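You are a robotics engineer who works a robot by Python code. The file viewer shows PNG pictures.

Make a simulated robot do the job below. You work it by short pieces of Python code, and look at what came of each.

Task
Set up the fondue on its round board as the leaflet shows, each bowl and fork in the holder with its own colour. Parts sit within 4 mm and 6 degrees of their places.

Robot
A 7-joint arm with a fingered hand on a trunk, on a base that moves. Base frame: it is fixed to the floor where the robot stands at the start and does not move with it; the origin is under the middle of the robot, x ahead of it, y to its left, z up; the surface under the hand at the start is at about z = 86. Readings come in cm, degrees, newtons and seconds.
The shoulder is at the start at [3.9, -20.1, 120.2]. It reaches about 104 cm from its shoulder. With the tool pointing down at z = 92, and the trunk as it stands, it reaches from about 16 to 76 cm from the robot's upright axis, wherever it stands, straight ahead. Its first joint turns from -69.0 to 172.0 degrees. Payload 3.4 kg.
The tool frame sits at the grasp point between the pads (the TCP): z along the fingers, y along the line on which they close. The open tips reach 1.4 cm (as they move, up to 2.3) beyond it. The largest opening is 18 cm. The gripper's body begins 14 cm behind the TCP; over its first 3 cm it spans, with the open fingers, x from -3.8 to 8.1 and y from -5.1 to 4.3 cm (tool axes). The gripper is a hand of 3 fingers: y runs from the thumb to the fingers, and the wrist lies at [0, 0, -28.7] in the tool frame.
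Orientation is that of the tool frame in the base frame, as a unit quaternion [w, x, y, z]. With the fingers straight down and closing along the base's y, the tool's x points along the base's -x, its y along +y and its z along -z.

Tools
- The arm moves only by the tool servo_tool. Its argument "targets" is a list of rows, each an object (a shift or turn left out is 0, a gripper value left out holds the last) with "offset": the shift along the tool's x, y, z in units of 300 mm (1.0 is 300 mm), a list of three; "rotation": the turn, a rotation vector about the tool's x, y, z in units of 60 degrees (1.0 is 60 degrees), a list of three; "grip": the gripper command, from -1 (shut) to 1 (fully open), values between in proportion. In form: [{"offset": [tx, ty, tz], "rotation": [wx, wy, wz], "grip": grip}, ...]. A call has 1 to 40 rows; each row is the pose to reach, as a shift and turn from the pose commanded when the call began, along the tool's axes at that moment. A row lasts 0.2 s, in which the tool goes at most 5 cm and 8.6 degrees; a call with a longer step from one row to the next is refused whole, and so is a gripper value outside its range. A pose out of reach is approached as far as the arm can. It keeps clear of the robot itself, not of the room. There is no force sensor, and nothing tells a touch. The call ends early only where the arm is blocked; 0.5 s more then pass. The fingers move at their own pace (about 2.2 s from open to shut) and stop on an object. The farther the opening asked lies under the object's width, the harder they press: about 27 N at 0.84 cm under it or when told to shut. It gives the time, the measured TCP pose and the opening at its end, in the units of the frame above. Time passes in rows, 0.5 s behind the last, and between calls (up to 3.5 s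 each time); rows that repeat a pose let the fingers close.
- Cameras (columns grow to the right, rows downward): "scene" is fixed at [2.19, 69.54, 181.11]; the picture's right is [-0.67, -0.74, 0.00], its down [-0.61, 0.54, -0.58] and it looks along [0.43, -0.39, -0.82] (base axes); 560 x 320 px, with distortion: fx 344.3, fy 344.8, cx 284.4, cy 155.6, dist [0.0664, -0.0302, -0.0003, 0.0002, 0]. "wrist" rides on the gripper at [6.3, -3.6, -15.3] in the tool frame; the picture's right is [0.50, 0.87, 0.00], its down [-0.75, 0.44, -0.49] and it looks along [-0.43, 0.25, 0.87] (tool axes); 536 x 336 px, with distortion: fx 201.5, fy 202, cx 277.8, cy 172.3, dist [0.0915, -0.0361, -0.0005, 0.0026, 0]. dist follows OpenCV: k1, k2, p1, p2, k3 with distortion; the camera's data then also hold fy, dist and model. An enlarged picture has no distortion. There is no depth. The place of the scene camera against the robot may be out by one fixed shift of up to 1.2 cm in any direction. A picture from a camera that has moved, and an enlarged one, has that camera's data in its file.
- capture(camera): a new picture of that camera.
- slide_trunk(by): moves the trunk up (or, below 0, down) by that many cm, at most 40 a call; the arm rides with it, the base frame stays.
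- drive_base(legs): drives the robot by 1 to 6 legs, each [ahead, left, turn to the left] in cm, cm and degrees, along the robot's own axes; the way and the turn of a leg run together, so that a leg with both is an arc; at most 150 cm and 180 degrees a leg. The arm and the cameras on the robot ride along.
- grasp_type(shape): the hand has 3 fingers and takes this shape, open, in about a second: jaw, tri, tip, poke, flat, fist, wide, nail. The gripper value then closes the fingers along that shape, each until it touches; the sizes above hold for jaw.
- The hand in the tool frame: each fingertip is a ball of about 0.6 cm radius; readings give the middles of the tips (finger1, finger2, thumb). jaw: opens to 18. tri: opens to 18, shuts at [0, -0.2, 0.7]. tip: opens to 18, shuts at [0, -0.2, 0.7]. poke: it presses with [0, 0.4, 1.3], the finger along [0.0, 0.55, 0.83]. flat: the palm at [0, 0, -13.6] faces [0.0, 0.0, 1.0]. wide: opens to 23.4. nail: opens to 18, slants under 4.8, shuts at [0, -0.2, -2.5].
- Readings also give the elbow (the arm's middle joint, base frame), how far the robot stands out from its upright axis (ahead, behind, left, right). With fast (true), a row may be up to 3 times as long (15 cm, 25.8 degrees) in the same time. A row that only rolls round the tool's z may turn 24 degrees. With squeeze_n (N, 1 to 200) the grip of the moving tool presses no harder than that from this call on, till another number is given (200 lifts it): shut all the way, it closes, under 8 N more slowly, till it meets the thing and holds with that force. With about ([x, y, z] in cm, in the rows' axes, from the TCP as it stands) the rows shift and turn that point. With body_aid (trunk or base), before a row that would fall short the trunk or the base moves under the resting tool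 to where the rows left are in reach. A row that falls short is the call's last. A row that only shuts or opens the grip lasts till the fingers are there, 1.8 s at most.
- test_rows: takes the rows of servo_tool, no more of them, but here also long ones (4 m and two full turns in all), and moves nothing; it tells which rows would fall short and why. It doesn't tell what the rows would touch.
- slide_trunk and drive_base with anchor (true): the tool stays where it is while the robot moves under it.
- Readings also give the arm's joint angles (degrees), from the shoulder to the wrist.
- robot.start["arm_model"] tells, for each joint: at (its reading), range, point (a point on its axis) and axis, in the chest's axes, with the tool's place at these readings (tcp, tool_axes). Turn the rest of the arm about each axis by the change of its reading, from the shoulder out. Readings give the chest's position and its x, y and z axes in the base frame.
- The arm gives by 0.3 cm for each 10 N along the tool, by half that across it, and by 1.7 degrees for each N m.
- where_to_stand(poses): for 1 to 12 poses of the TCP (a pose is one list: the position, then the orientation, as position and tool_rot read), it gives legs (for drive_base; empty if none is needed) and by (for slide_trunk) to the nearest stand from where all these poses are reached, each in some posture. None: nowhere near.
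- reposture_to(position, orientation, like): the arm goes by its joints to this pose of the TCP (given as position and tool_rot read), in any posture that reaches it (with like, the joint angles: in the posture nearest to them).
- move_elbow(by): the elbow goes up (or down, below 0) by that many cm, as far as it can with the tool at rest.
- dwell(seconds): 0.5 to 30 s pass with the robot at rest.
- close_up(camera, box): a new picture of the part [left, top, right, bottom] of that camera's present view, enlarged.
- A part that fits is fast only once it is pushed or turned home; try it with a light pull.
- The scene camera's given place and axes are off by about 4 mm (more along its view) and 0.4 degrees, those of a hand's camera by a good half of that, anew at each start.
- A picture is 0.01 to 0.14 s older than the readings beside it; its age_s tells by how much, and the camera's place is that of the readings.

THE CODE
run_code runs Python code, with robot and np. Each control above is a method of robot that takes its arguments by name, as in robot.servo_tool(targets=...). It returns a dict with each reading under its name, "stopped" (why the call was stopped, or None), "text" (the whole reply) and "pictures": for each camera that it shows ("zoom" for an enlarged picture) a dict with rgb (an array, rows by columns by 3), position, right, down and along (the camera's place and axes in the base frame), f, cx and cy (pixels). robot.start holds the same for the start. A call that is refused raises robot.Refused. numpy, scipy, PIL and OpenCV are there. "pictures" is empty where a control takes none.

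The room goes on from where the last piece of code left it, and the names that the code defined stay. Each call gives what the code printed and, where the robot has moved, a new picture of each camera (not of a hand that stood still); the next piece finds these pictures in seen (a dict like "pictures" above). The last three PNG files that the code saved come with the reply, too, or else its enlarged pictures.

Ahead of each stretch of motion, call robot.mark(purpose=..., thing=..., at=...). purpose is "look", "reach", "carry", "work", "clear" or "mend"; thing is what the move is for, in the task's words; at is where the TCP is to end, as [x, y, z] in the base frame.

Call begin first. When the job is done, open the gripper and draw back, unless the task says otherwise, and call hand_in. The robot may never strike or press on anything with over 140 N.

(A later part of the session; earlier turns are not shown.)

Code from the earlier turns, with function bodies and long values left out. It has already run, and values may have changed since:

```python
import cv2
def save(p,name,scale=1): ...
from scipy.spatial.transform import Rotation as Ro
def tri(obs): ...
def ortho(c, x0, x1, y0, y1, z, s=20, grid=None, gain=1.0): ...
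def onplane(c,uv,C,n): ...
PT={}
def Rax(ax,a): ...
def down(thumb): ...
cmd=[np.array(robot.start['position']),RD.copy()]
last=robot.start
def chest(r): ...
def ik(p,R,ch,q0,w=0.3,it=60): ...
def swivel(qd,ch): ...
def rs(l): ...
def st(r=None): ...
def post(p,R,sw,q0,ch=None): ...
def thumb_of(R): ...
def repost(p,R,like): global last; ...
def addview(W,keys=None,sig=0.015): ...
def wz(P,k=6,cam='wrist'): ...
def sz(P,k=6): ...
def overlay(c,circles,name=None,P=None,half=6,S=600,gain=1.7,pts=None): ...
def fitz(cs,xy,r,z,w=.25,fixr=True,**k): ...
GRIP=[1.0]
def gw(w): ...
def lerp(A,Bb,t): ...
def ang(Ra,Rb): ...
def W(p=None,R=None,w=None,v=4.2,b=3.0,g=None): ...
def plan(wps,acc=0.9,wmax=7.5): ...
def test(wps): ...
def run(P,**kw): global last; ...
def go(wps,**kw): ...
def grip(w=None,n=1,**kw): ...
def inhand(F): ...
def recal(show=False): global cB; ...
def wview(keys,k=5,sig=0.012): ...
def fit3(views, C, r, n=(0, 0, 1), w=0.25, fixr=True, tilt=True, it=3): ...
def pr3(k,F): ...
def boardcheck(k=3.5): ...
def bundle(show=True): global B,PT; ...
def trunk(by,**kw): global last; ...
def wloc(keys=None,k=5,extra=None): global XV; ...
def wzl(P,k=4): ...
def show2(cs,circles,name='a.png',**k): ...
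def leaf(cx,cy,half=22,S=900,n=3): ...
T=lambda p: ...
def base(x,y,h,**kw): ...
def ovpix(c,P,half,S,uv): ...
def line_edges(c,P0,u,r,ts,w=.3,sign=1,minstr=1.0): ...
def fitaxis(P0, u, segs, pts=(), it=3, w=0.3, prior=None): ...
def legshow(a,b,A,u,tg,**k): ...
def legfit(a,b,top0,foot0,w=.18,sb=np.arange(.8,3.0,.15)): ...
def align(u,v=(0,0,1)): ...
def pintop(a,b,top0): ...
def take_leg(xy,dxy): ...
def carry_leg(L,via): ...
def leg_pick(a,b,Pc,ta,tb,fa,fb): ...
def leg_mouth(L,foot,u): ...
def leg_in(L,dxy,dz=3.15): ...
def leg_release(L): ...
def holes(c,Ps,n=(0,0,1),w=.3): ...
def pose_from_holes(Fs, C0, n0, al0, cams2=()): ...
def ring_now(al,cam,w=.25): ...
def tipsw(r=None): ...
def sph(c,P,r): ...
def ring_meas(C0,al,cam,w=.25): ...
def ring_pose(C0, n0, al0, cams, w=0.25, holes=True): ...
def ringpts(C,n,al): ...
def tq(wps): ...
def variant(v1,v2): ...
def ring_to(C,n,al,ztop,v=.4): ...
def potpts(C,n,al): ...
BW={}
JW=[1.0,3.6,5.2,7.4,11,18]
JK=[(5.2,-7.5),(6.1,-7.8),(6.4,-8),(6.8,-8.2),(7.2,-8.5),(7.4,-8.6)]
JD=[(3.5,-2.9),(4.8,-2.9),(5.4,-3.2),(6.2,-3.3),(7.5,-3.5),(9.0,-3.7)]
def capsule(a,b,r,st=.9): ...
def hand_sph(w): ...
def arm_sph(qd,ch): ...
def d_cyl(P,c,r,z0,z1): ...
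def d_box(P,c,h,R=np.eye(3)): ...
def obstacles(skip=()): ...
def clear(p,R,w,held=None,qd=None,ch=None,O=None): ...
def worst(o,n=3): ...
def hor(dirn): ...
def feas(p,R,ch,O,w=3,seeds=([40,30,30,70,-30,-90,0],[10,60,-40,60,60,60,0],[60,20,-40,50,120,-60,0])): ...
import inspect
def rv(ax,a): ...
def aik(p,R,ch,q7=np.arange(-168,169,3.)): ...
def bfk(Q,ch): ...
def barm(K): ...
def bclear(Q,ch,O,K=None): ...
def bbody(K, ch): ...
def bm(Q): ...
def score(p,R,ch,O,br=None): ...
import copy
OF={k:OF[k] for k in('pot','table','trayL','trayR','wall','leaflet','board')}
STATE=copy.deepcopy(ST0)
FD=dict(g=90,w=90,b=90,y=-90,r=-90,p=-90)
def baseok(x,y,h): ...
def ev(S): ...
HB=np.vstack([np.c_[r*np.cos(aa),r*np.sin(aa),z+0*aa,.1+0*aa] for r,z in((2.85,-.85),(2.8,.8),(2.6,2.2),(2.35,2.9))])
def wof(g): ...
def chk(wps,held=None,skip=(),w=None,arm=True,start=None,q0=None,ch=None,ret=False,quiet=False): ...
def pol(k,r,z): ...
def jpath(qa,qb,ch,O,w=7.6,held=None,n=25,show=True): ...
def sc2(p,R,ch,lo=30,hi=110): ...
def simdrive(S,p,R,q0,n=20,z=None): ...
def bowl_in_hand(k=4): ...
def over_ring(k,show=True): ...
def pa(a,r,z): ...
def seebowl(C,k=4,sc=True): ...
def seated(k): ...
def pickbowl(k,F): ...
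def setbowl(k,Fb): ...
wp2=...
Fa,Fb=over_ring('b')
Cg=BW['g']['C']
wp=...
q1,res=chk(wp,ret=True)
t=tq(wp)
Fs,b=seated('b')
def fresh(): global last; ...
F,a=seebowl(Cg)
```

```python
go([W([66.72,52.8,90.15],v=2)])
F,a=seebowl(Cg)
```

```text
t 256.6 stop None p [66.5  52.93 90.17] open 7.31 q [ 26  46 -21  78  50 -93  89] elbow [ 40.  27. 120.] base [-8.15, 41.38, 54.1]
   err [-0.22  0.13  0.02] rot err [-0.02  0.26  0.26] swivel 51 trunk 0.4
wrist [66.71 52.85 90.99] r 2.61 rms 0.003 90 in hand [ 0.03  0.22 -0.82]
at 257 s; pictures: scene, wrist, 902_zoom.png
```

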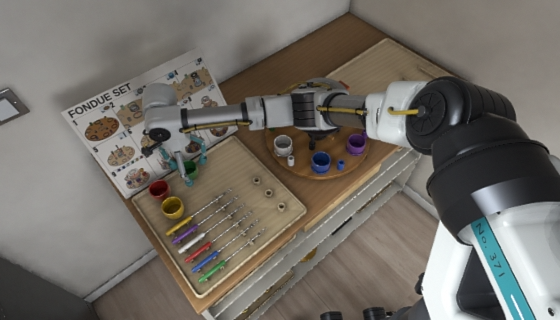

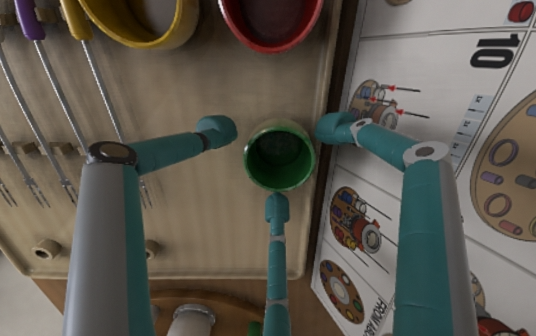

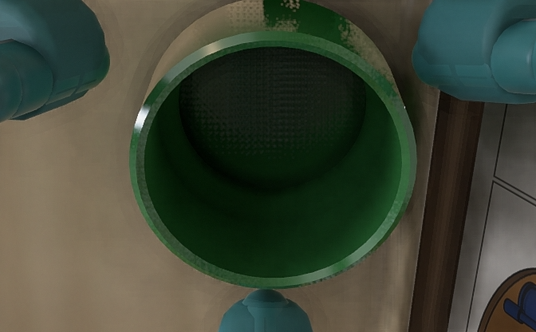

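```python
r=grip(squeeze_n=9); assert 5.0<r['opening']<5.9
F2,F3=bowl_in_hand()
wp2=[W([cmd[0][0]-.3,cmd[0][1],96.2],b=2,v=3),W([66.5,36,96.3],down(145),b=5),W(pa(32,18,96.2),down(139),b=3),W(pol('g',15.5,94.6),b=1.5,v=2.5),W(pol('g',13.8,92.5),v=1.5)]
q1,res=chk(wp2,held=HB,skip=('gbowl',),w=5.5,ret=True); t=tq(wp2); print(t); assert 'every row' in t and min(v[0] for v in res.values())>.5
robot.mark(purpose='carry',thing='green bowl',at=[float(v) for v in pol('g',13.8,91.2)])
go(wp2)
wloc(); Fa,Fb=over_ring('g')
```

```text
t 258.0 stop None p [66.5  52.94 90.15] open 5.35 q [ 26  46 -21  78  50 -93  89] elbow [ 40.  27. 120.] base [-8.15, 41.38, 54.1]
   err [-0.22  0.14  0.  ] rot err [-0.02  0.26  0.26] swivel 51 trunk 0.4
   tips [[2.9, 1.62, 0.7], [-2.7, 1.48, 0.68], [0.01, -3.17, 0.66]]
two views [66.58 52.8  91.03] n [-0.  0.  1.] rms 0.008 [90, 64] in hand [-0.08  0.13 -0.88] | wrist only [-0.08  0.13 -0.89] rms 0.002
19 rows; trayL/held@0 0.7, board/held@18 1.2, table/held@0 1.3, gS/held@14 1.5, leaflet/pad@0 1.9, pot/prox@18 2.9 | ik fails 0 margin 16 q [-34  53  38  92  59 -89  75]
every row is in reach
t 263.1 stop None p [64.15 15.85 92.5 ] open 5.26 q [-34  52  38  93  59 -90  75] elbow [ 29.   4. 124.] base [-8.15, 41.38, 54.1]
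   err [0.12 0.03 0.  ] rot err [-0.05  0.1   0.03] swivel 66 trunk 0.4
wloc ['gS', 'yS', 'rS'] shift(base) [-0.03 -0.01 -0.01] turn [ 0.03  0.04 -0.02] res 0.006
rim wrist [64.22 15.8  93.43] [90] 0.005  both [64.23 15.81 93.47] [0. 0. 1.] [90, 72] 0.008  ring [64.03 15.81 88.85]  d [ 0.19 -0.02  4.58] [ 0.19 -0.    4.62]
at 263 s; pictures: scene, wrist, a.png
```

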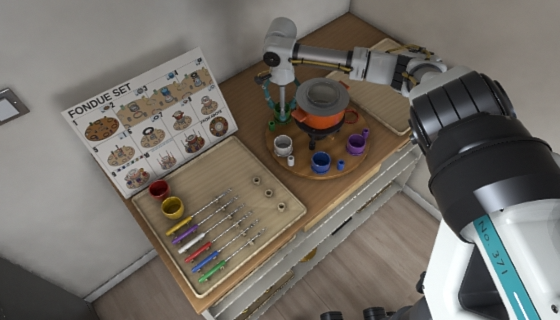

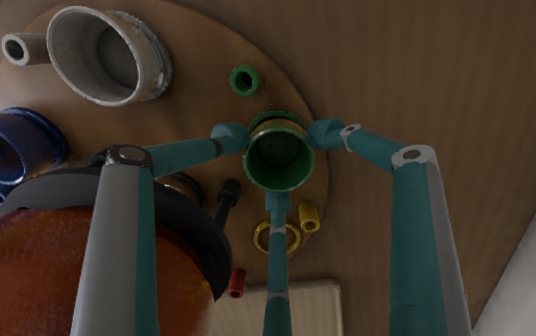

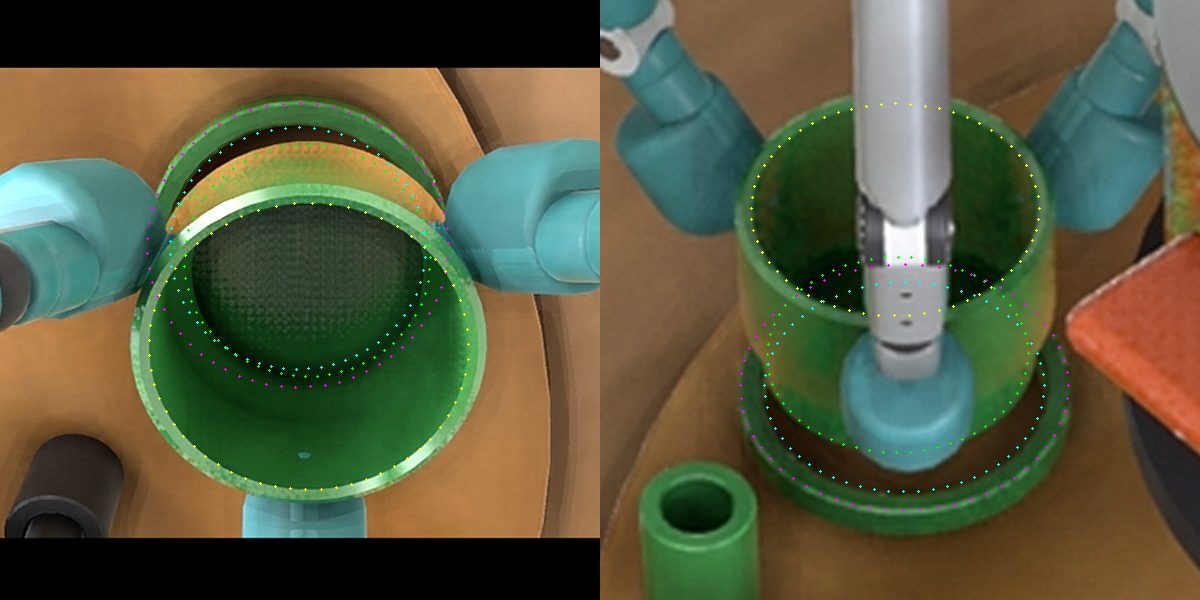

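```python
setbowl('g',Fb)
Cr=BW['r']['C']
wp=[W(cmd[0]+[0,0,3.1],b=.8,v=2),W(pa(30,19,96),b=3),W([66,45,96.8],down(185),w=7.3,b=5),W([Cr[0],Cr[1],96.2],down(217),b=1.5),W([Cr[0],Cr[1],93.8])]
q1,res=chk(wp,ret=True); t=tq(wp); print(t); assert 'every row' in t and sorted(v[0] for v in res.values())[1]>.7
q1=chk([W(Cr+[0,0,-.9])],start=([Cr[0],Cr[1],93.8],down(217),7.3),q0=q1,skip=('rbowl',))
wp2=[W([Cr[0]-.3,Cr[1],96.5],b=2,v=3),W([66,40,97],b=8),W(pa(15,19.5,97),down(230),b=8),W(pa(-35,19.5,96.8),down(240),b=6),W(pa(-75,20,96.4),down(250),b=4),W(pa(-99,18.5,95.4),b=2.5,v=3),W(pol('r',15,94),b=1,v=2),W(pol('r',13.8,92.5),v=1.5)]
q2=chk(wp2,held=HB,skip=('rbowl',),start=(Cr+[0,0,-.9],down(217),5.5),q0=q1)
test(wp+[W(Cr+[0,0,-.9])]+wp2)
```

```text
t 264.0 stop None p [63.88 15.79 91.25] open 5.26 q [-34  51  37  92  58 -88  75] elbow [ 29.   4. 123.] base [-8.15, 41.38, 54.1]
   err [ 0.04 -0.03  0.14] rot err [-0.15  0.06  0.03] swivel 66 trunk 0.4
wloc ['gS', 'yS', 'rS'] shift(base) [-0.19 -0.07  0.02] turn [0.03 0.02 0.03] res 0.005
rim wrist [64.   15.75 92.13] [90] 0.003  both [64.01 15.77 92.15] [0. 0. 1.] [90, 73] 0.009  ring [64.03 15.81 88.85]  d [-0.03 -0.06  3.28] [-0.03 -0.05  3.3 ]
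t 265.3 stop None p [63.82 15.67 91.16] open 6.9 q [-34  51  37  92  58 -88  75] elbow [ 29.   4. 123.] base [-8.15, 41.38, 54.1]
   err [-0.02 -0.15  0.05] rot err [-0.1   0.21  0.03] swivel 66 trunk 0.4
   tips [[3.6, 1.99, 0.7], [-3.47, 2.02, 0.73], [-0.08, -3.98, 0.72]]
22 rows; gbowl/dist@0 0.3, gS/pad@0 1.6, rbowl/dist@21 1.9, ybowl/pad@21 2.0, board/pad@0 2.1, pot/palm@0 2.5 | ik fails 0 margin 20 q [ 44  41 -39  67  53 -92  27]
every row is in reach
4 rows; ybowl/pad@2 0.7, leaflet/pad@3 1.1, trayL/pad@3 1.4, table/pad@3 2.1, yfork/pad@3 7.0, pfork/pad@3 10.3 | ik fails 0 margin 24 q [ 44  39 -40  62  52 -87  25]
32 rows; trayL/held@0 0.6, ybowl/pad@0 0.8, handles/prox@31 1.0, rS/pad@31 1.1, board/held@31 1.2, table/held@0 1.3 | ik fails 0 margin 4 q [  3 113 -88  99 158 -14 -84]
27 rows: every row is in reach
at 265 s; pictures: scene, wrist, 931_zoom.png, 933_zoom.png, 934_zoom.png
```

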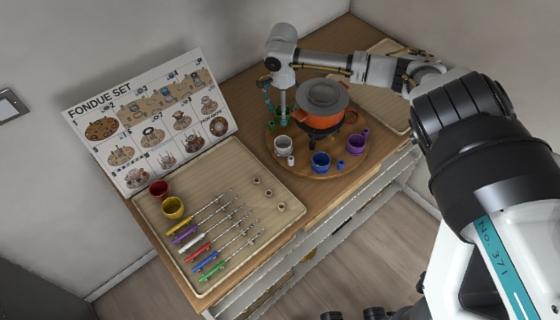

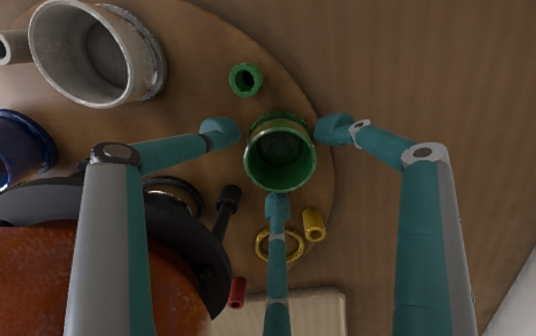

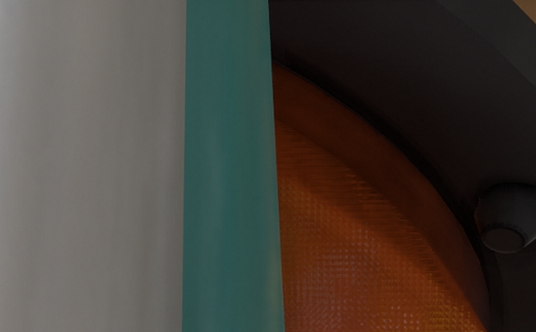

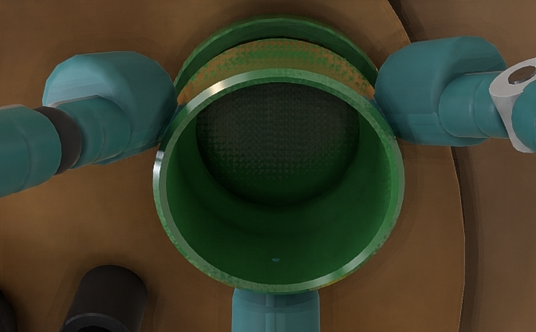

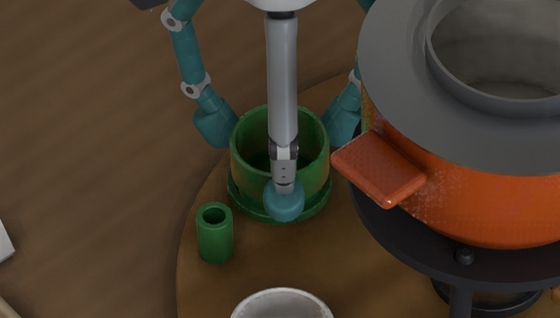

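```python
ch=chest(last)
def showman(p,R,ch,O=None,br=-1,lo=0,hi=360,step=3,q7s=1.):
    Q=aik(p,R,ch,np.arange(-168,169,q7s)); K=bfk(Q,ch); c=bclear(Q,ch,O or OF,K); bb=bbody(K,ch)
    sel=np.where((np.sign(Q[:,5])==br)&(K['sw']>=lo)&(K['sw']<=hi))[0]; sel=sel[np.argsort(K['sw'][sel])]
    for j in sel[::step]: print('  sw %.0f'%K['sw'][j],np.round(Q[j]).astype(int),'E',K['E'][j].round(0),'m %.0f clr %.1f body %.1f'%(bm(Q[j:j+1])[0],c[j],bb[j]))
showman(pol('r',13.8,92),down(250),ch,hi=120,step=5)
def trace(wps,start,q0,ch,every=3):
    sv=[cmd[0].copy(),cmd[1].copy(),GRIP[0]]; cmd[0]=np.array(start[0],float); cmd[1]=start[1]
    try: P=plan(wps)
    finally: cmd[0],cmd[1],GRIP[0]=sv
    qd=np.array(q0,float)
    for i,(p,R,g) in enumerate(P):
        qd,ok=ik(p,R,ch,qd)
        if i%every==0 or i==len(P)-1 or not ok: K=bfk(qd,ch); print('   ',i,p.round(0),np.round(qd).astype(int),'sw %.0f'%K['sw'][0],'E',K['E'][0].round(0),'clr %.1f'%bclear(qd[None],ch,OF)[0],'' if ok else 'FAIL')
    return qd
for sw in(52,35):
    q0=post(Cr+[0,0,-.9],down(217),sw,q1); print('back',sw); trace(wp2,(Cr+[0,0,-.9],down(217)),q0,ch,4)
wp3=[W([Cr[0]-.3,Cr[1],96.3],b=2,v=3),W(pa(115,22,96.4),b=6),W(pa(152,17,96.3),b=4),W(pa(190,17,96.3),down(230),b=4),W(pa(228,18.5,96.2),down(245),b=4),W(pol('r',18,95.2),down(250),b=2.5,v=3),W(pol('r',15,94),b=1,v=2),W(pol('r',13.8,92.5),v=1.5)]
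print('front'); trace(wp3,(Cr+[0,0,-.9],down(217)),q1,ch,4)
```

```text
sw 9 [ -10   20   80   97   14 -115  -91] E [ 20.  17. 109.] m 0 clr 5.4 body 19.9
  sw 15 [ -14   20   78   98   20 -114  -86] E [ 18.  15. 109.] m 1 clr 6.2 body 20.2
  sw 22 [ -19   21   75   99   26 -112  -81] E [ 17.  12. 110.] m 3 clr 7.1 body 20.9
  sw 29 [ -25   21   73  100   32 -110  -76] E [ 15.  10. 111.] m 5 clr 7.8 body 22.0
  sw 37 [ -31   22   70  101   38 -107  -71] E [ 14.   7. 113.] m 8 clr 8.7 body 23.5
  sw 45 [ -37   23   68  102   44 -103  -66] E [ 13.   4. 115.] m 12 clr 9.5 body 25.4
  sw 55 [-44  25  65 103  50 -98 -61] E [ 12.   1. 118.] m 17 clr 10.1 body 22.6
  sw 66 [-52  28  62 104  56 -91 -56] E [ 12.  -2. 122.] m 14 clr 10.1 body 25.2
  sw 80 [-63  32  59 105  63 -82 -51] E [ 12.  -5. 127.] m 3 clr 10.1 body 28.0
  sw 93 [ 108  143 -124  105   69  -72  -47] E [ 14.  -6. 133.] m 4 clr 10.1 body 30.2
  sw 115 [  90  135 -126  106   79  -56  -42] E [ 18.  -7. 141.] m 12 clr 10.2 body 32.8
back 52
    0 [66. 63. 91.] [ 44  40 -40  64  53 -88  26] sw 52 E [ 42.  36. 123.] clr 16.6 
    4 [66. 60. 97.] [ 41  46 -36  76  56 -95  29] sw 55 E [ 43.  31. 124.] clr 16.1 
    8 [66. 46. 97.] [ 20  65 -24  92  66 -89  28] sw 72 E [ 42.  17. 128.] clr 15.5 
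    12 [68. 30. 97.] [-20  98 -16  93  96 -55  13] sw 123 E [ 43.  11. 146.] clr 18.5 
    16 [69. 14. 97.] [ -8 105 -45  82 121 -43 -25] sw 149 E [ 42.  11. 150.] clr 17.1 
    20 [65. -0. 97.] [  3 106 -70  73 143 -40 -61] sw 166 E [ 41.   9. 151.] clr 16.0 
    24 [55. -7. 96.] [ 13 111 -92  82 158 -31 -87] sw 179 E [ 38.   6. 154.] clr 15.1 
    28 [48. -5. 95.] [ 10 115 -94  97 160 -18 -88] sw 183 E [ 37.   7. 156.] clr 12.7 
    31 [48. -2. 92.] [  3 113 -88  99 158 -14 -84] sw 184 E [ 39.   8. 155.] clr 10.6 
back 35
    0 [66. 63. 91.] [ 40  33 -25  62  40 -93  20] sw 35 E [ 39.  38. 120.] clr 16.6 
    4 [66. 60. 97.] [  37   37  -20   74   42 -102   22] sw 37 E [ 40.  34. 120.] clr 16.0 
    8 [66. 46. 97.] [  16   50   -4   90   50 -102   19] sw 48 E [ 39.  21. 120.] clr 9.5 
    12 [68. 30. 97.] [ -9  57  18  92  58 -97   3] sw 59 E [ 36.  11. 123.] clr 11.9 
    16 [69. 14. 97.] [-26  58  38  82  60 -94 -24] sw 61 E [ 33.   6. 125.] clr 13.7 
    20 [65. -0. 97.] [-39  53  56  76  60 -92 -49] sw 61 E [ 29.   2. 126.] clr 14.4 
    24 [55. -7. 96.] [-50  40  68  88  60 -94 -63] sw 62 E [ 19.  -2. 124.] clr 14.7 
    28 [48. -5. 95.] [-52  28  67 103  57 -94 -60] sw 63 E [ 11.  -2. 122.] clr 12.7 
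    31 [48. -2. 92.] [-50  27  63 104  55 -93 -57] sw 63 E [ 12.  -1. 121.] clr 10.6 
front
    0 [66. 63. 91.] [ 44  39 -39  64  52 -88  26] sw 52 E [ 42.  36. 123.] clr 16.6 
    4 [64. 61. 96.] [ 39  46 -35  80  55 -96  32] sw 55 E [ 43.  31. 123.] clr 15.2 
    8 [55. 49. 96.] [  9  65 -21 112  63 -90  45] sw 74 E [ 41.  15. 127.] clr 14.5 
    12 [45. 36. 96.] [-53  67  26 135  59 -81  49] sw 88 E [ 33.   2. 132.] clr 18.8 
    16 [38. 24. 96.] [-65  39  39 144  51 -88  29] sw 81 E [ 15.  -5. 129.] clr 16.8 
    20 [35. 13. 96.] [-60  15  52 142  50 -96  -7] sw 70 E [  1.  -2. 123.] clr 16.0 
    24 [37.  2. 96.] [-66  15  63 128  59 -90 -37] sw 76 E [  1.  -3. 127.] clr 16.2 
    28 [45. -5. 95.] [-64  27  66 108  64 -87 -54] sw 77 E [  8.  -5. 128.] clr 14.0 
    32 [48. -3. 93.] [-61  31  61 105  62 -85 -52] sw 76 E [ 12.  -4. 126.] clr 11.1 
    33 [48. -2. 92.] [-60  31  60 105  62 -85 -52] sw 76 E [ 12.  -4. 126.] clr 10.6
at 265 s; pictures: none, as the robot has not moved
```

```python
robot.mark(purpose='reach',thing='red bowl',at=[float(Cr[0]),float(Cr[1]),90.1])
go(wp)
F,a=seebowl(Cr); Fs,b=seated('g')
save(np.hstack([overlay(a,[(F['C'],2.6)]),overlay(b,[(Fs['C'],2.6),(PT['gR'],3.1)])]),'a.png')
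```

```text
t 270.9 stop None p [66.09 63.18 93.88] open 7.25 q [ 43  41 -36  70  52 -93  28] elbow [ 42.  35. 123.] base [-8.15, 41.38, 54.1]
   err [-0.04 -0.02  0.08] rot err [0.15 0.05 0.02] swivel 51 trunk 0.4
wrist [66.19 63.27 91.  ] r 2.62 rms 0.004 90 in hand [0.01 0.13 2.88]
g scene [64.38 16.04 92.1 ] d [0.34 0.22 0.  ] r 2.71 rms 0.036 27
at 271 s; pictures: scene, wrist, a.png
```

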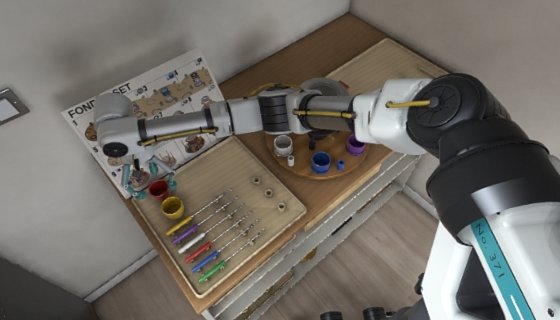

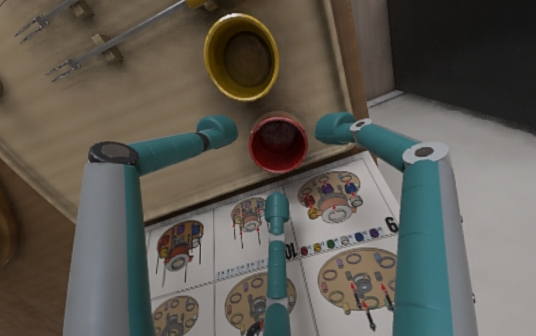

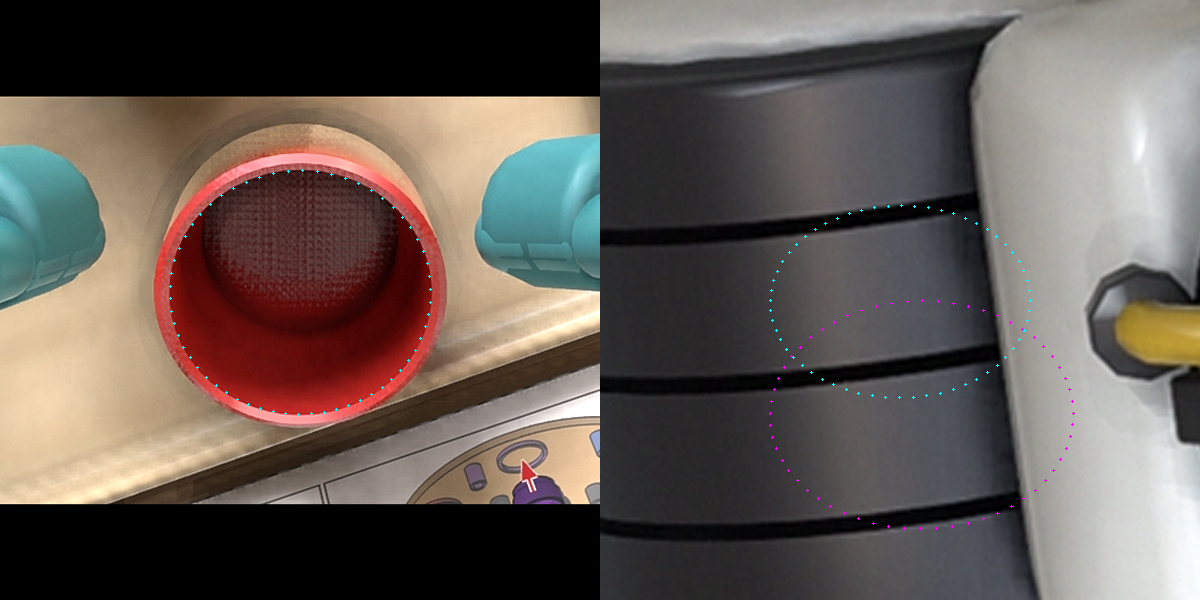

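```python
r=robot.move_elbow(by=-3.3); last=r; st(r); print('swivel',swivel(np.array(r['joint angles']),chest(r)),'err',np.array(r['position'])-cmd[0])
F,a=seebowl(Cr); assert np.linalg.norm(inhand(F)[:2])<.5
pickbowl('r',F)
F2,F3=bowl_in_hand()
wp2[0]=W([cmd[0][0]-.3,cmd[0][1],96.5],b=2,v=3)
q2,res=chk(wp2,held=HB,skip=('rbowl',),w=5.5,ret=True); trace(wp2,cmd,last['joint angles'],chest(last),4); print(tq(wp2))
```

```text
t 272.0 stop None p [66.09 63.18 93.86] open 7.25 q [ 39  33 -21  68  39 -99  21] elbow [ 39.  38. 120.] base [-8.15, 41.38, 54.1]
swivel 32.73654540443283 err [-0.04 -0.02  0.06]
wrist [66.19 63.26 91.  ] r 2.62 rms 0.004 90 in hand [-0.01  0.12  2.86]
t 273.2 stop None p [66.29 63.32 90.07] open 7.25 q [ 39  32 -22  62  38 -94  19] elbow [ 39.  39. 119.] base [-8.15, 41.38, 54.1]
   err [ 0.06  0.04 -0.03] rot err [0.15 0.05 0.02] swivel 32 trunk 0.4
t 274.6 stop None p [66.31 63.31 90.05] open 5.28 q [ 39  32 -22  62  38 -94  19] elbow [ 39.  39. 119.] base [-8.15, 41.38, 54.1]
   err [ 0.08  0.03 -0.05] rot err [0.15 0.05 0.02] swivel 33 trunk 0.4
   tips [[2.87, 1.58, 0.75], [-2.79, 1.71, 0.69], [0.03, -3.17, 0.66]]
two views [66.42 63.27 90.93] n [-0.11 -0.03  0.99] rms 0.024 [90, 72] in hand [-0.09  0.06 -0.88] | wrist only [-0.04  0.11 -1.11] rms 0.003
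32 rows; trayL/held@0 0.6, ybowl/pad@0 0.9, handles/prox@31 1.0, rS/pad@31 1.1, board/held@31 1.2, table/held@0 1.3 | ik fails 0 margin 10 q [-48  27  64 104  53 -95 -59]
    0 [66. 63. 91.] [ 40  32 -22  62  38 -94  19] sw 32 E [ 39.  39. 119.] clr 16.6 
    4 [66. 60. 97.] [  36   36  -17   74   40 -103   21] sw 34 E [ 40.  35. 120.] clr 16.3 
    8 [66. 46. 97.] [  16   47   -1   90   47 -104   17] sw 44 E [ 38.  22. 119.] clr 9.2 
    12 [68. 30. 97.] [  -7   54   20   91   54 -100    1] sw 54 E [ 36.  12. 122.] clr 10.8 
    16 [69. 14. 97.] [-23  56  39  82  57 -96 -26] sw 57 E [ 33.   7. 124.] clr 12.9 
    20 [65. -0. 97.] [-37  52  56  76  58 -94 -51] sw 58 E [ 29.   3. 125.] clr 13.9 
    24 [55. -7. 96.] [-48  39  68  87  58 -95 -65] sw 60 E [ 19.  -1. 124.] clr 14.7 
    28 [48. -5. 95.] [-50  27  68 102  56 -96 -62] sw 61 E [ 12.  -1. 121.] clr 12.7 
    31 [48. -2. 92.] [-48  27  64 104  53 -95 -59] sw 60 E [ 12.   0. 120.] clr 10.6 
every row is in reach
at 275 s; pictures: scene, wrist, 946_zoom.png, 950_zoom.png, 951_zoom.png
```

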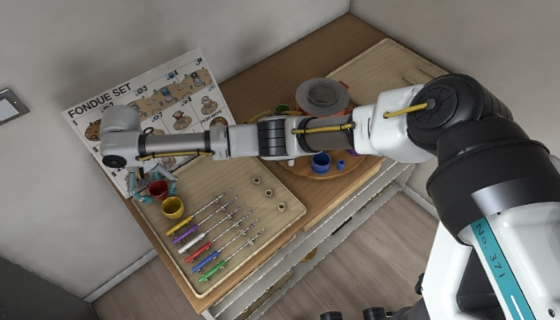

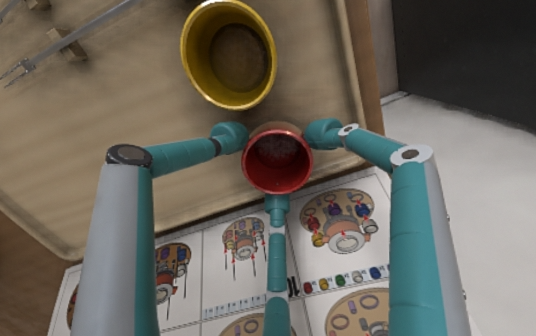

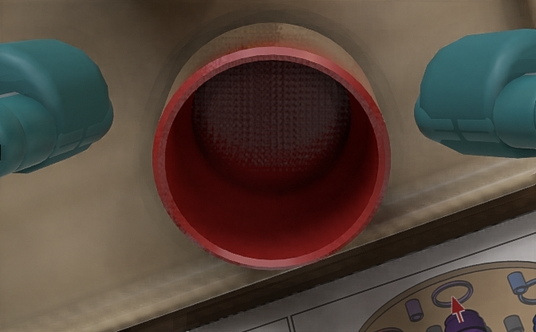

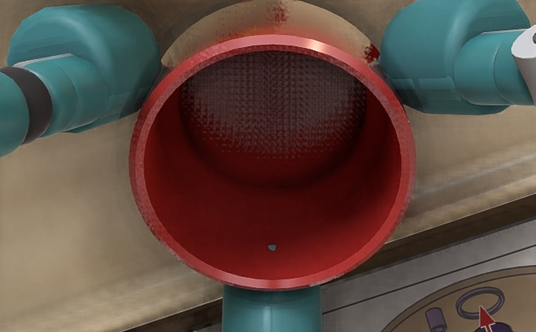

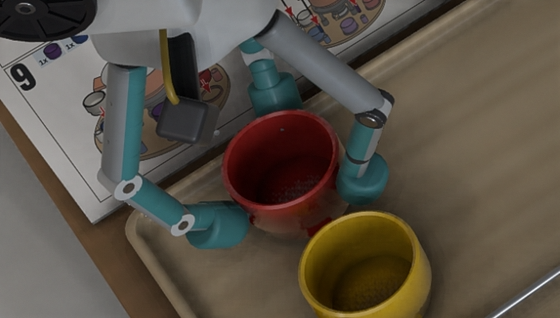

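```python
robot.mark(purpose='carry',thing='red bowl',at=[float(v) for v in pol('r',13.8,91.2)])
go(wp2)
wloc(); Fa,Fb=over_ring('r')
```

```text
t 282.4 stop None p [48.21 -2.21 92.49] open 5.3 q [-48  26  65 105  53 -96 -58] elbow [ 11.   0. 120.] base [-8.15, 41.38, 54.1]
   err [-0.14  0.01 -0.01] rot err [ 0.06  0.34 -0.17] swivel 59 trunk 0.4
wloc ['yS', 'rS', 'pS'] shift(base) [-0.02  0.05 -0.02] turn [ 0.01 -0.03  0.02] res 0.004
rim wrist [48.23 -2.29 93.51] [90] 0.002  both [48.2  -2.3  93.57] [ 0.01 -0.    1.  ] [90, 66] 0.009  ring [48.34 -2.22 88.85]  d [-0.12 -0.07  4.66] [-0.15 -0.08  4.72]
at 282 s; pictures: scene, wrist, a.png
```

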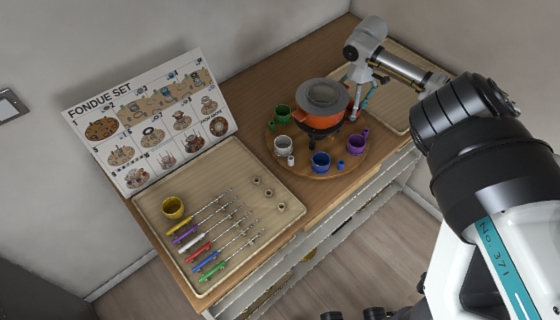

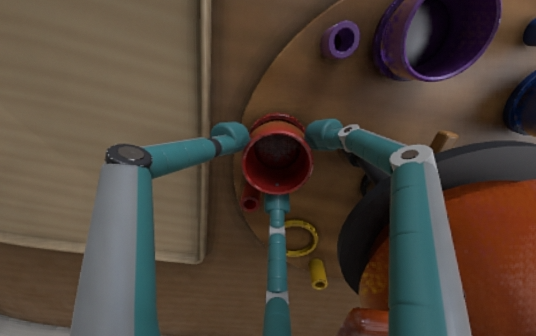

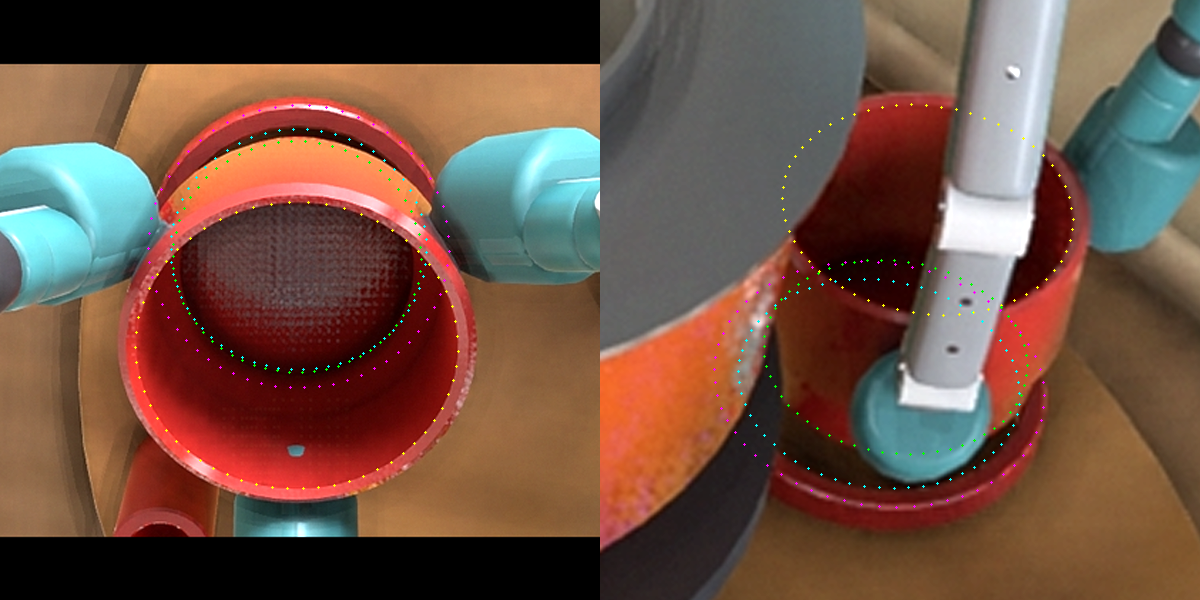

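```python
Fs,b=seated('g')
setbowl('r',Fb)
Cy=BW['y']['C']
wp=[W(cmd[0]+[0,-.1,2.9],b=.8,v=2),W(pa(-97,19.5,95),b=2.5,v=3),W(pa(-72,21,95.5),b=4),W(pa(-35,20.5,95.6),b=6),W(pa(15,20,95.8),b=8),W([65,40,96.2],w=7.3,b=8),W([Cy[0],Cy[1],96.2],b=1.5),W([Cy[0],Cy[1],93.8])]
q1,res=chk(wp,ret=True); t=tq(wp); print(t); trace(wp,cmd,last['joint angles'],chest(last),5); assert 'every row' in t and sorted(v[0] for v in res.values())[1]>.6
chk([W(Cy+[0,0,-.9])],start=([Cy[0],Cy[1],93.8],down(250),7.3),q0=q1,skip=('ybowl',))
robot.mark(purpose='reach',thing='yellow bowl',at=[float(Cy[0]),float(Cy[1]),90.1])
go(wp)
F,a=seebowl(Cy); Fs,b=seated('r')
save(np.hstack([overlay(a,[(F['C'],2.6)]),overlay(b,[(Fs['C'],2.6),(PT['rR'],3.1)])]),'a.png')
```

```text
g scene [64.04 15.74 92.1 ] d [ 0.01 -0.07  0.  ] r 2.59 rms 0.014 90
t 283.4 stop None p [48.47 -2.14 91.27] open 5.3 q [-47  26  63 103  52 -94 -59] elbow [ 11.   1. 120.] base [-8.15, 41.38, 54.1]
   err [-0.03  0.    0.26] rot err [-0.05  0.36 -0.17] swivel 60 trunk 0.4
wloc ['yS', 'rS'] shift(base) [-0.06  0.02 -0.02] turn [-0.   -0.01 -0.01] res 0.003
rim wrist [48.44 -2.17 92.16] [90] 0.003  both [48.42 -2.18 92.22] [ 0.01 -0.    1.  ] [90, 67] 0.010  ring [48.34 -2.22 88.85]  d [0.09 0.05 3.31] [0.07 0.04 3.37]
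t 284.7 stop None p [48.51 -2.09 91.27] open 6.78 q [-47  26  63 103  52 -94 -59] elbow [ 11.   1. 120.] base [-8.15, 41.38, 54.1]
   err [0.01 0.05 0.26] rot err [ 0.06  0.34 -0.17] swivel 60 trunk 0.4
   tips [[3.45, 2.03, 0.71], [-3.46, 2.03, 0.67], [-0.01, -4.0, 0.61]]
32 rows; rbowl/dist@0 0.4, rS/pad@0 0.8, handles/prox@0 1.0, pot/prox@0 1.7, ybowl/dist@31 1.9, board/pad@0 2.0 | ik fails 0 margin 11 q [  32   37  -25   85   44 -102    1]
every row is in reach
    0 [48. -2. 92.] [-47  27  63 103  53 -95 -59] sw 59 E [ 12.  -0. 119.] clr 9.9 
    5 [51. -8. 95.] [-50  32  70  95  57 -96 -65] sw 60 E [ 14.  -2. 122.] clr 13.6 
    10 [63. -4. 96.] [-40  50  59  75  58 -92 -63] sw 59 E [ 27.   1. 125.] clr 13.5 
    15 [70. 12. 96.] [-25  58  37  79  60 -92 -45] sw 61 E [ 33.   6. 125.] clr 13.2 
    20 [67. 32. 96.] [ -7  58  13  93  58 -96 -21] sw 61 E [ 37.  11. 123.] clr 11.8 
    25 [62. 52. 96.] [  20   48  -13   94   51 -102   -4] sw 49 E [ 39.  23. 119.] clr 9.6 
    30 [59. 63. 94.] [  32   37  -25   85   44 -102    1] sw 42 E [ 39.  33. 118.] clr 14.2 
    31 [59. 63. 94.] [  32   37  -25   85   44 -102    1] sw 42 E [ 38.  33. 118.] clr 14.2 
4 rows; yfork/pad@3 0.3, trayL/pad@3 1.4, table/pad@3 2.1, pfork/pad@3 3.6, wfork/pad@3 6.9, leaflet/pad@3 7.5 | ik fails 0 margin 14 q [ 31  35 -26  81  43 -97  -1]
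t 292.2 stop None p [58.44 63.26 93.83] open 7.21 q [  30   36  -23   87   43 -103    1] elbow [ 38.  33. 117.] base [-8.15, 41.38, 54.1]
   err [-0.1  -0.09  0.03] rot err [ 0.02  0.11 -0.15] swivel 41 trunk 0.4
wrist [58.66 63.33 90.99] r 2.61 rms 0.004 90 in hand [-0.19  0.14  2.84]
r scene [48.43 -2.27 92.1 ] d [ 0.09 -0.06  0.  ] r 2.56 rms 0.029 54
at 292 s; pictures: scene, wrist, a.png
```

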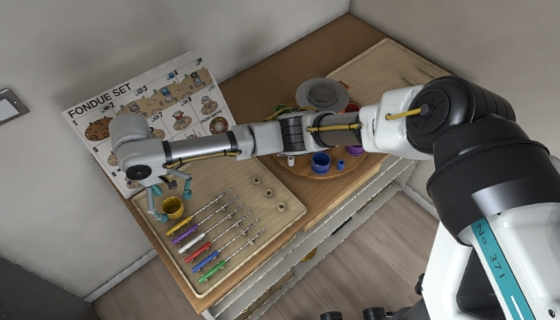

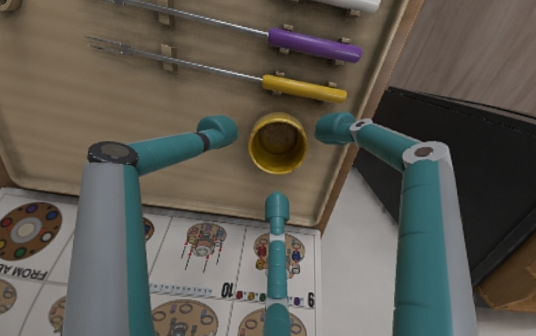

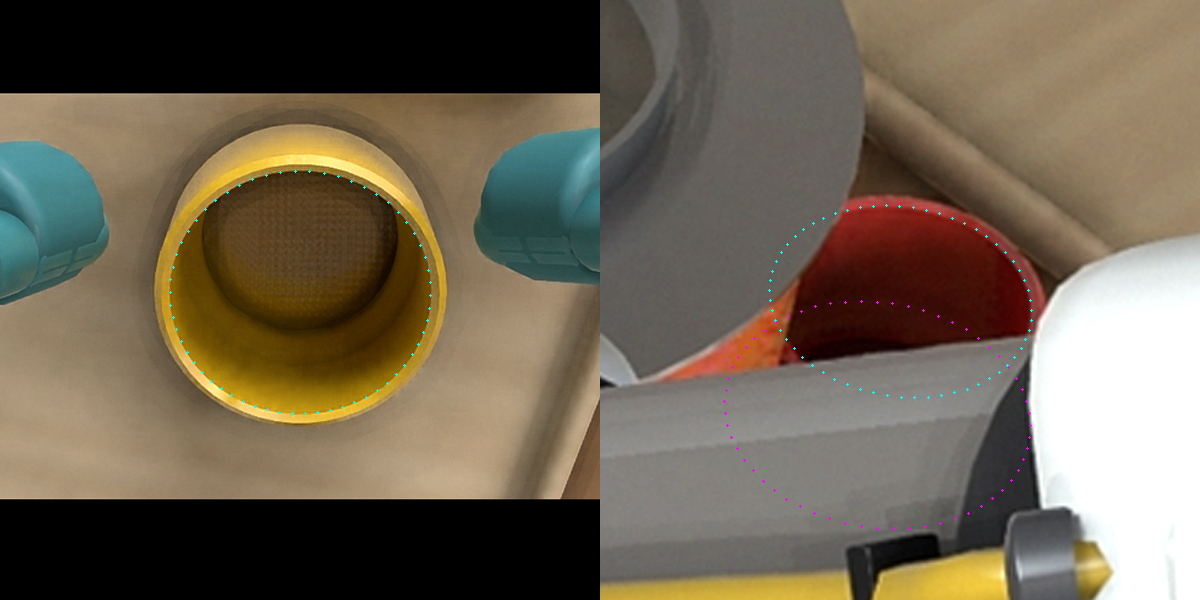

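```python
VF1=wz([51.6,65,88.55],3); VF2=wz([51.6,50,88.55],3); VF3=wz([53.3,63,88.55],6)
save(np.vstack([cv2.resize(np.clip(v['rgb']*1.5,0,255).astype(np.uint8),None,fx=1.8,fy=1.8,interpolation=cv2.INTER_CUBIC) for v in (VF1,VF2,VF3)]),'a.png')
```

```text
at 292 s; pictures: a.png
```

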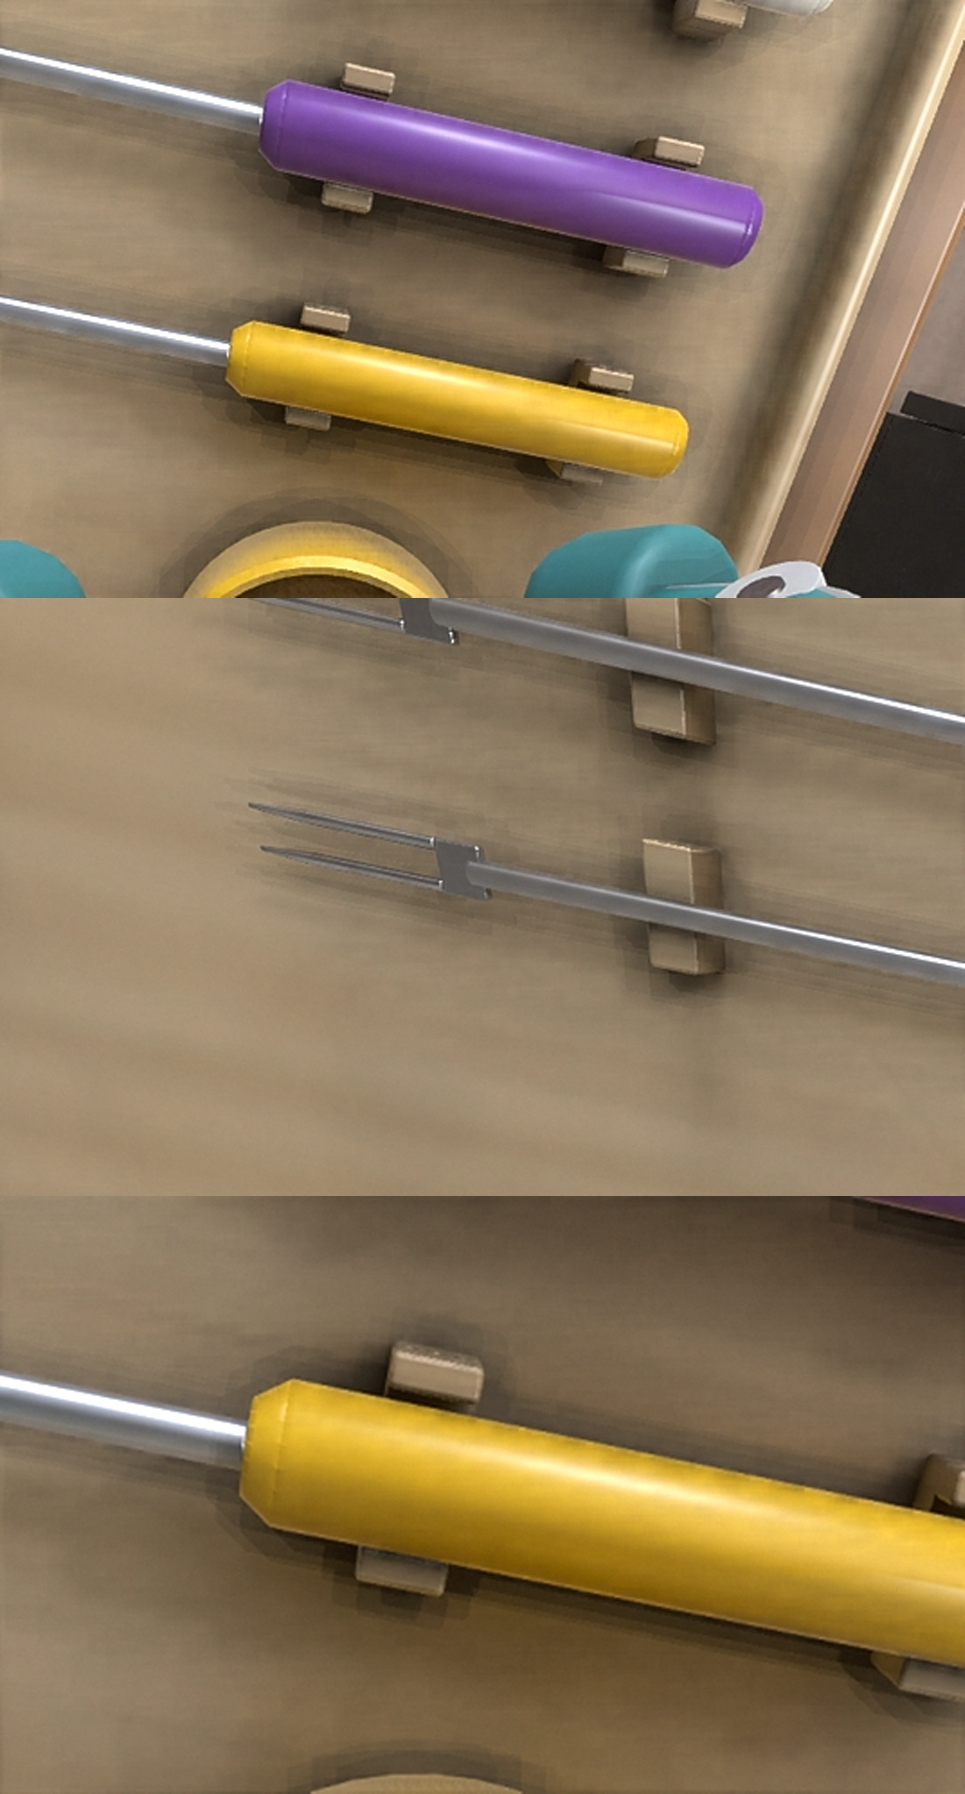

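```python
print('JW',JW,'JK',JK,'JD',JD); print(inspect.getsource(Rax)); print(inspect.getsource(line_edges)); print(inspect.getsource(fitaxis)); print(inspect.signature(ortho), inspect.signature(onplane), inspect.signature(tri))
def Rpick(t): return Ro.from_rotvec([np.radians(t),0,0]).as_matrix()@down(0)
def Rplace(d,t): return hor(d)@down(0).T@Rpick(t)
print(Rpick(10)[:,2],Rplace(90,10)[:,2],Rplace(90,10)[:,0])
SV=copy.deepcopy(STATE); STATE['bowl']['y']=np.r_[PT['yR'][:2],92.1]
for k in 'yprwbg':
    STATE['fork'][k]='hand'
    O=obstacles((k+'S',))
    for t in(0,6,10,15):
        R=Rplace(FD[k],t); p=np.r_[PT[k+'S'][:2],93.6]-R@[0,-.33,.5]
        print(k,t,p.round(1),worst(clear(p,R,2.0,O=O),4))
    STATE['fork'][k]='set'
STATE=SV
```

```text
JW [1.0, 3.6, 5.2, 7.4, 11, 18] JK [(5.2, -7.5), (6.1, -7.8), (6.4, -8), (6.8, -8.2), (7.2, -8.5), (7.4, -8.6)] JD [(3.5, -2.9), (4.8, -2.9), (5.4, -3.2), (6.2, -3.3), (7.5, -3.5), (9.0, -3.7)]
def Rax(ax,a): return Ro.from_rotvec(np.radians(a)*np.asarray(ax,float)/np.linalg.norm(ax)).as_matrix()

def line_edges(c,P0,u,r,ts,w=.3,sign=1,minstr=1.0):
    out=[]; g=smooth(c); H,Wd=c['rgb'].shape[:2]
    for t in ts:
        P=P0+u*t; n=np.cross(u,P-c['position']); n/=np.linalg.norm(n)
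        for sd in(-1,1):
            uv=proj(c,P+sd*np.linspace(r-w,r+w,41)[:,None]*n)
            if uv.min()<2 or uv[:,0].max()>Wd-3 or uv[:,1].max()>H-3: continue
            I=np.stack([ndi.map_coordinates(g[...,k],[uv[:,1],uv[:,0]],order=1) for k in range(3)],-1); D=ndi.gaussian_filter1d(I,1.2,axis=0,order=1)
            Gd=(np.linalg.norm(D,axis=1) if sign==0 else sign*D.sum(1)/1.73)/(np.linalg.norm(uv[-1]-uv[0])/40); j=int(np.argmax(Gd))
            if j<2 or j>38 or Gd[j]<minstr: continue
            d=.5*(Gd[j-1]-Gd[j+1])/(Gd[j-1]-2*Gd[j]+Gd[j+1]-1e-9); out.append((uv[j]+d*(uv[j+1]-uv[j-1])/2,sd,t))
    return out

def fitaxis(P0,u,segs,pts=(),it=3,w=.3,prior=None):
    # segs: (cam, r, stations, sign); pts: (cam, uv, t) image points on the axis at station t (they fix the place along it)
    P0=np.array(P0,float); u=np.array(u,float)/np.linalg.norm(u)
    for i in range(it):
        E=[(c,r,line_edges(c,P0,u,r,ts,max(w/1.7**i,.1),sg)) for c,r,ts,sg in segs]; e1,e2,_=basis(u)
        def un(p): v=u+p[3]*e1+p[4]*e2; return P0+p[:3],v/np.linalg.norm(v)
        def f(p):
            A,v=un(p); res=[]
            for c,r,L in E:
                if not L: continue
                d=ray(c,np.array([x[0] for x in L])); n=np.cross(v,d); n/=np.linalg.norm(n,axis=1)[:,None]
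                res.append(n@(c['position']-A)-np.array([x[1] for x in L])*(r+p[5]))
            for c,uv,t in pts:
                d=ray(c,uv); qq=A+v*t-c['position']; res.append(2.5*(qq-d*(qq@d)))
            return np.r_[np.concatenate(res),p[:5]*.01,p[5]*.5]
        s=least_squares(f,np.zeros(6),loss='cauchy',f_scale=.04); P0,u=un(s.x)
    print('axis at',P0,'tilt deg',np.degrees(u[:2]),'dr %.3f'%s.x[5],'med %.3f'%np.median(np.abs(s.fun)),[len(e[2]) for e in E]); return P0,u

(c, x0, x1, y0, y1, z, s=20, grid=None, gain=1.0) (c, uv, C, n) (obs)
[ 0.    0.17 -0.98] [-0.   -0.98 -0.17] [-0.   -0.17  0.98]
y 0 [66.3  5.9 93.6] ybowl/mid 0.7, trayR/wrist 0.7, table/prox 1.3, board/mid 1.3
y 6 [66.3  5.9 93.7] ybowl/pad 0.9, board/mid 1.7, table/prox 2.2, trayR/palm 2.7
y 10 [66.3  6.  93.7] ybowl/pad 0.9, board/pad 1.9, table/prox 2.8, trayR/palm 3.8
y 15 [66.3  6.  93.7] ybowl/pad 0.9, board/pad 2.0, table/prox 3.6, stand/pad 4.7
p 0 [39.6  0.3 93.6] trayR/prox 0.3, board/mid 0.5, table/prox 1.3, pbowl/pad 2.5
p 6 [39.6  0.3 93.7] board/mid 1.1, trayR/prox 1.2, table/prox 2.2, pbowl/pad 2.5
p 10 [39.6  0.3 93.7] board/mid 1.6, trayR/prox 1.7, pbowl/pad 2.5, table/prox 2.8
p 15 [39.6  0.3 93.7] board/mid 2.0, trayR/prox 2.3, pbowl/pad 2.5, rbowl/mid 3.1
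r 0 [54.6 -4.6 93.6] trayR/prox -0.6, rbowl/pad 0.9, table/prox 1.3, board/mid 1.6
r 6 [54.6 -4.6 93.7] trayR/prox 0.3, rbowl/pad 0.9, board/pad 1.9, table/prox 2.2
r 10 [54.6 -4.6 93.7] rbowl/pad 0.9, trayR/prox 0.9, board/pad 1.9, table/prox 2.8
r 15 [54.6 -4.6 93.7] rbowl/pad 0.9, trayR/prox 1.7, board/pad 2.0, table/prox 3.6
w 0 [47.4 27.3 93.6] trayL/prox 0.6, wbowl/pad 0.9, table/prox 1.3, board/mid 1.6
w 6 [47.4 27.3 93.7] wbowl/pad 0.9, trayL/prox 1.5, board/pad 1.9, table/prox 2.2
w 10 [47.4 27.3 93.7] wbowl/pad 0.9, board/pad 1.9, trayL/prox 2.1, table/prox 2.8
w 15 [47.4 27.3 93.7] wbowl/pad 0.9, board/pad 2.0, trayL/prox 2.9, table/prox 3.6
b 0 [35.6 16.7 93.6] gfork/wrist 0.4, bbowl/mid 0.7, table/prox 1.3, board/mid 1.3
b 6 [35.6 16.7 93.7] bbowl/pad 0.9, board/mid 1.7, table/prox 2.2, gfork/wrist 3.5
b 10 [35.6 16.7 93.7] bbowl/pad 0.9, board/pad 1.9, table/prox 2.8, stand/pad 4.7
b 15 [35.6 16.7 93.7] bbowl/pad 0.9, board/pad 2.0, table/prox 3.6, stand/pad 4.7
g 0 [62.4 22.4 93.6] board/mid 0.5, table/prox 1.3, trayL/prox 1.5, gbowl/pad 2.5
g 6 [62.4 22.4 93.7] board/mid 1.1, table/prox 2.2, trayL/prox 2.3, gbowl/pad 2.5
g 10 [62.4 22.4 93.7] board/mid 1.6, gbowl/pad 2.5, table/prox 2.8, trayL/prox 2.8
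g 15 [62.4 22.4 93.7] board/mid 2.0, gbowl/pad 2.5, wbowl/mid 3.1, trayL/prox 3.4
at 292 s; pictures: none, as the robot has not moved
```

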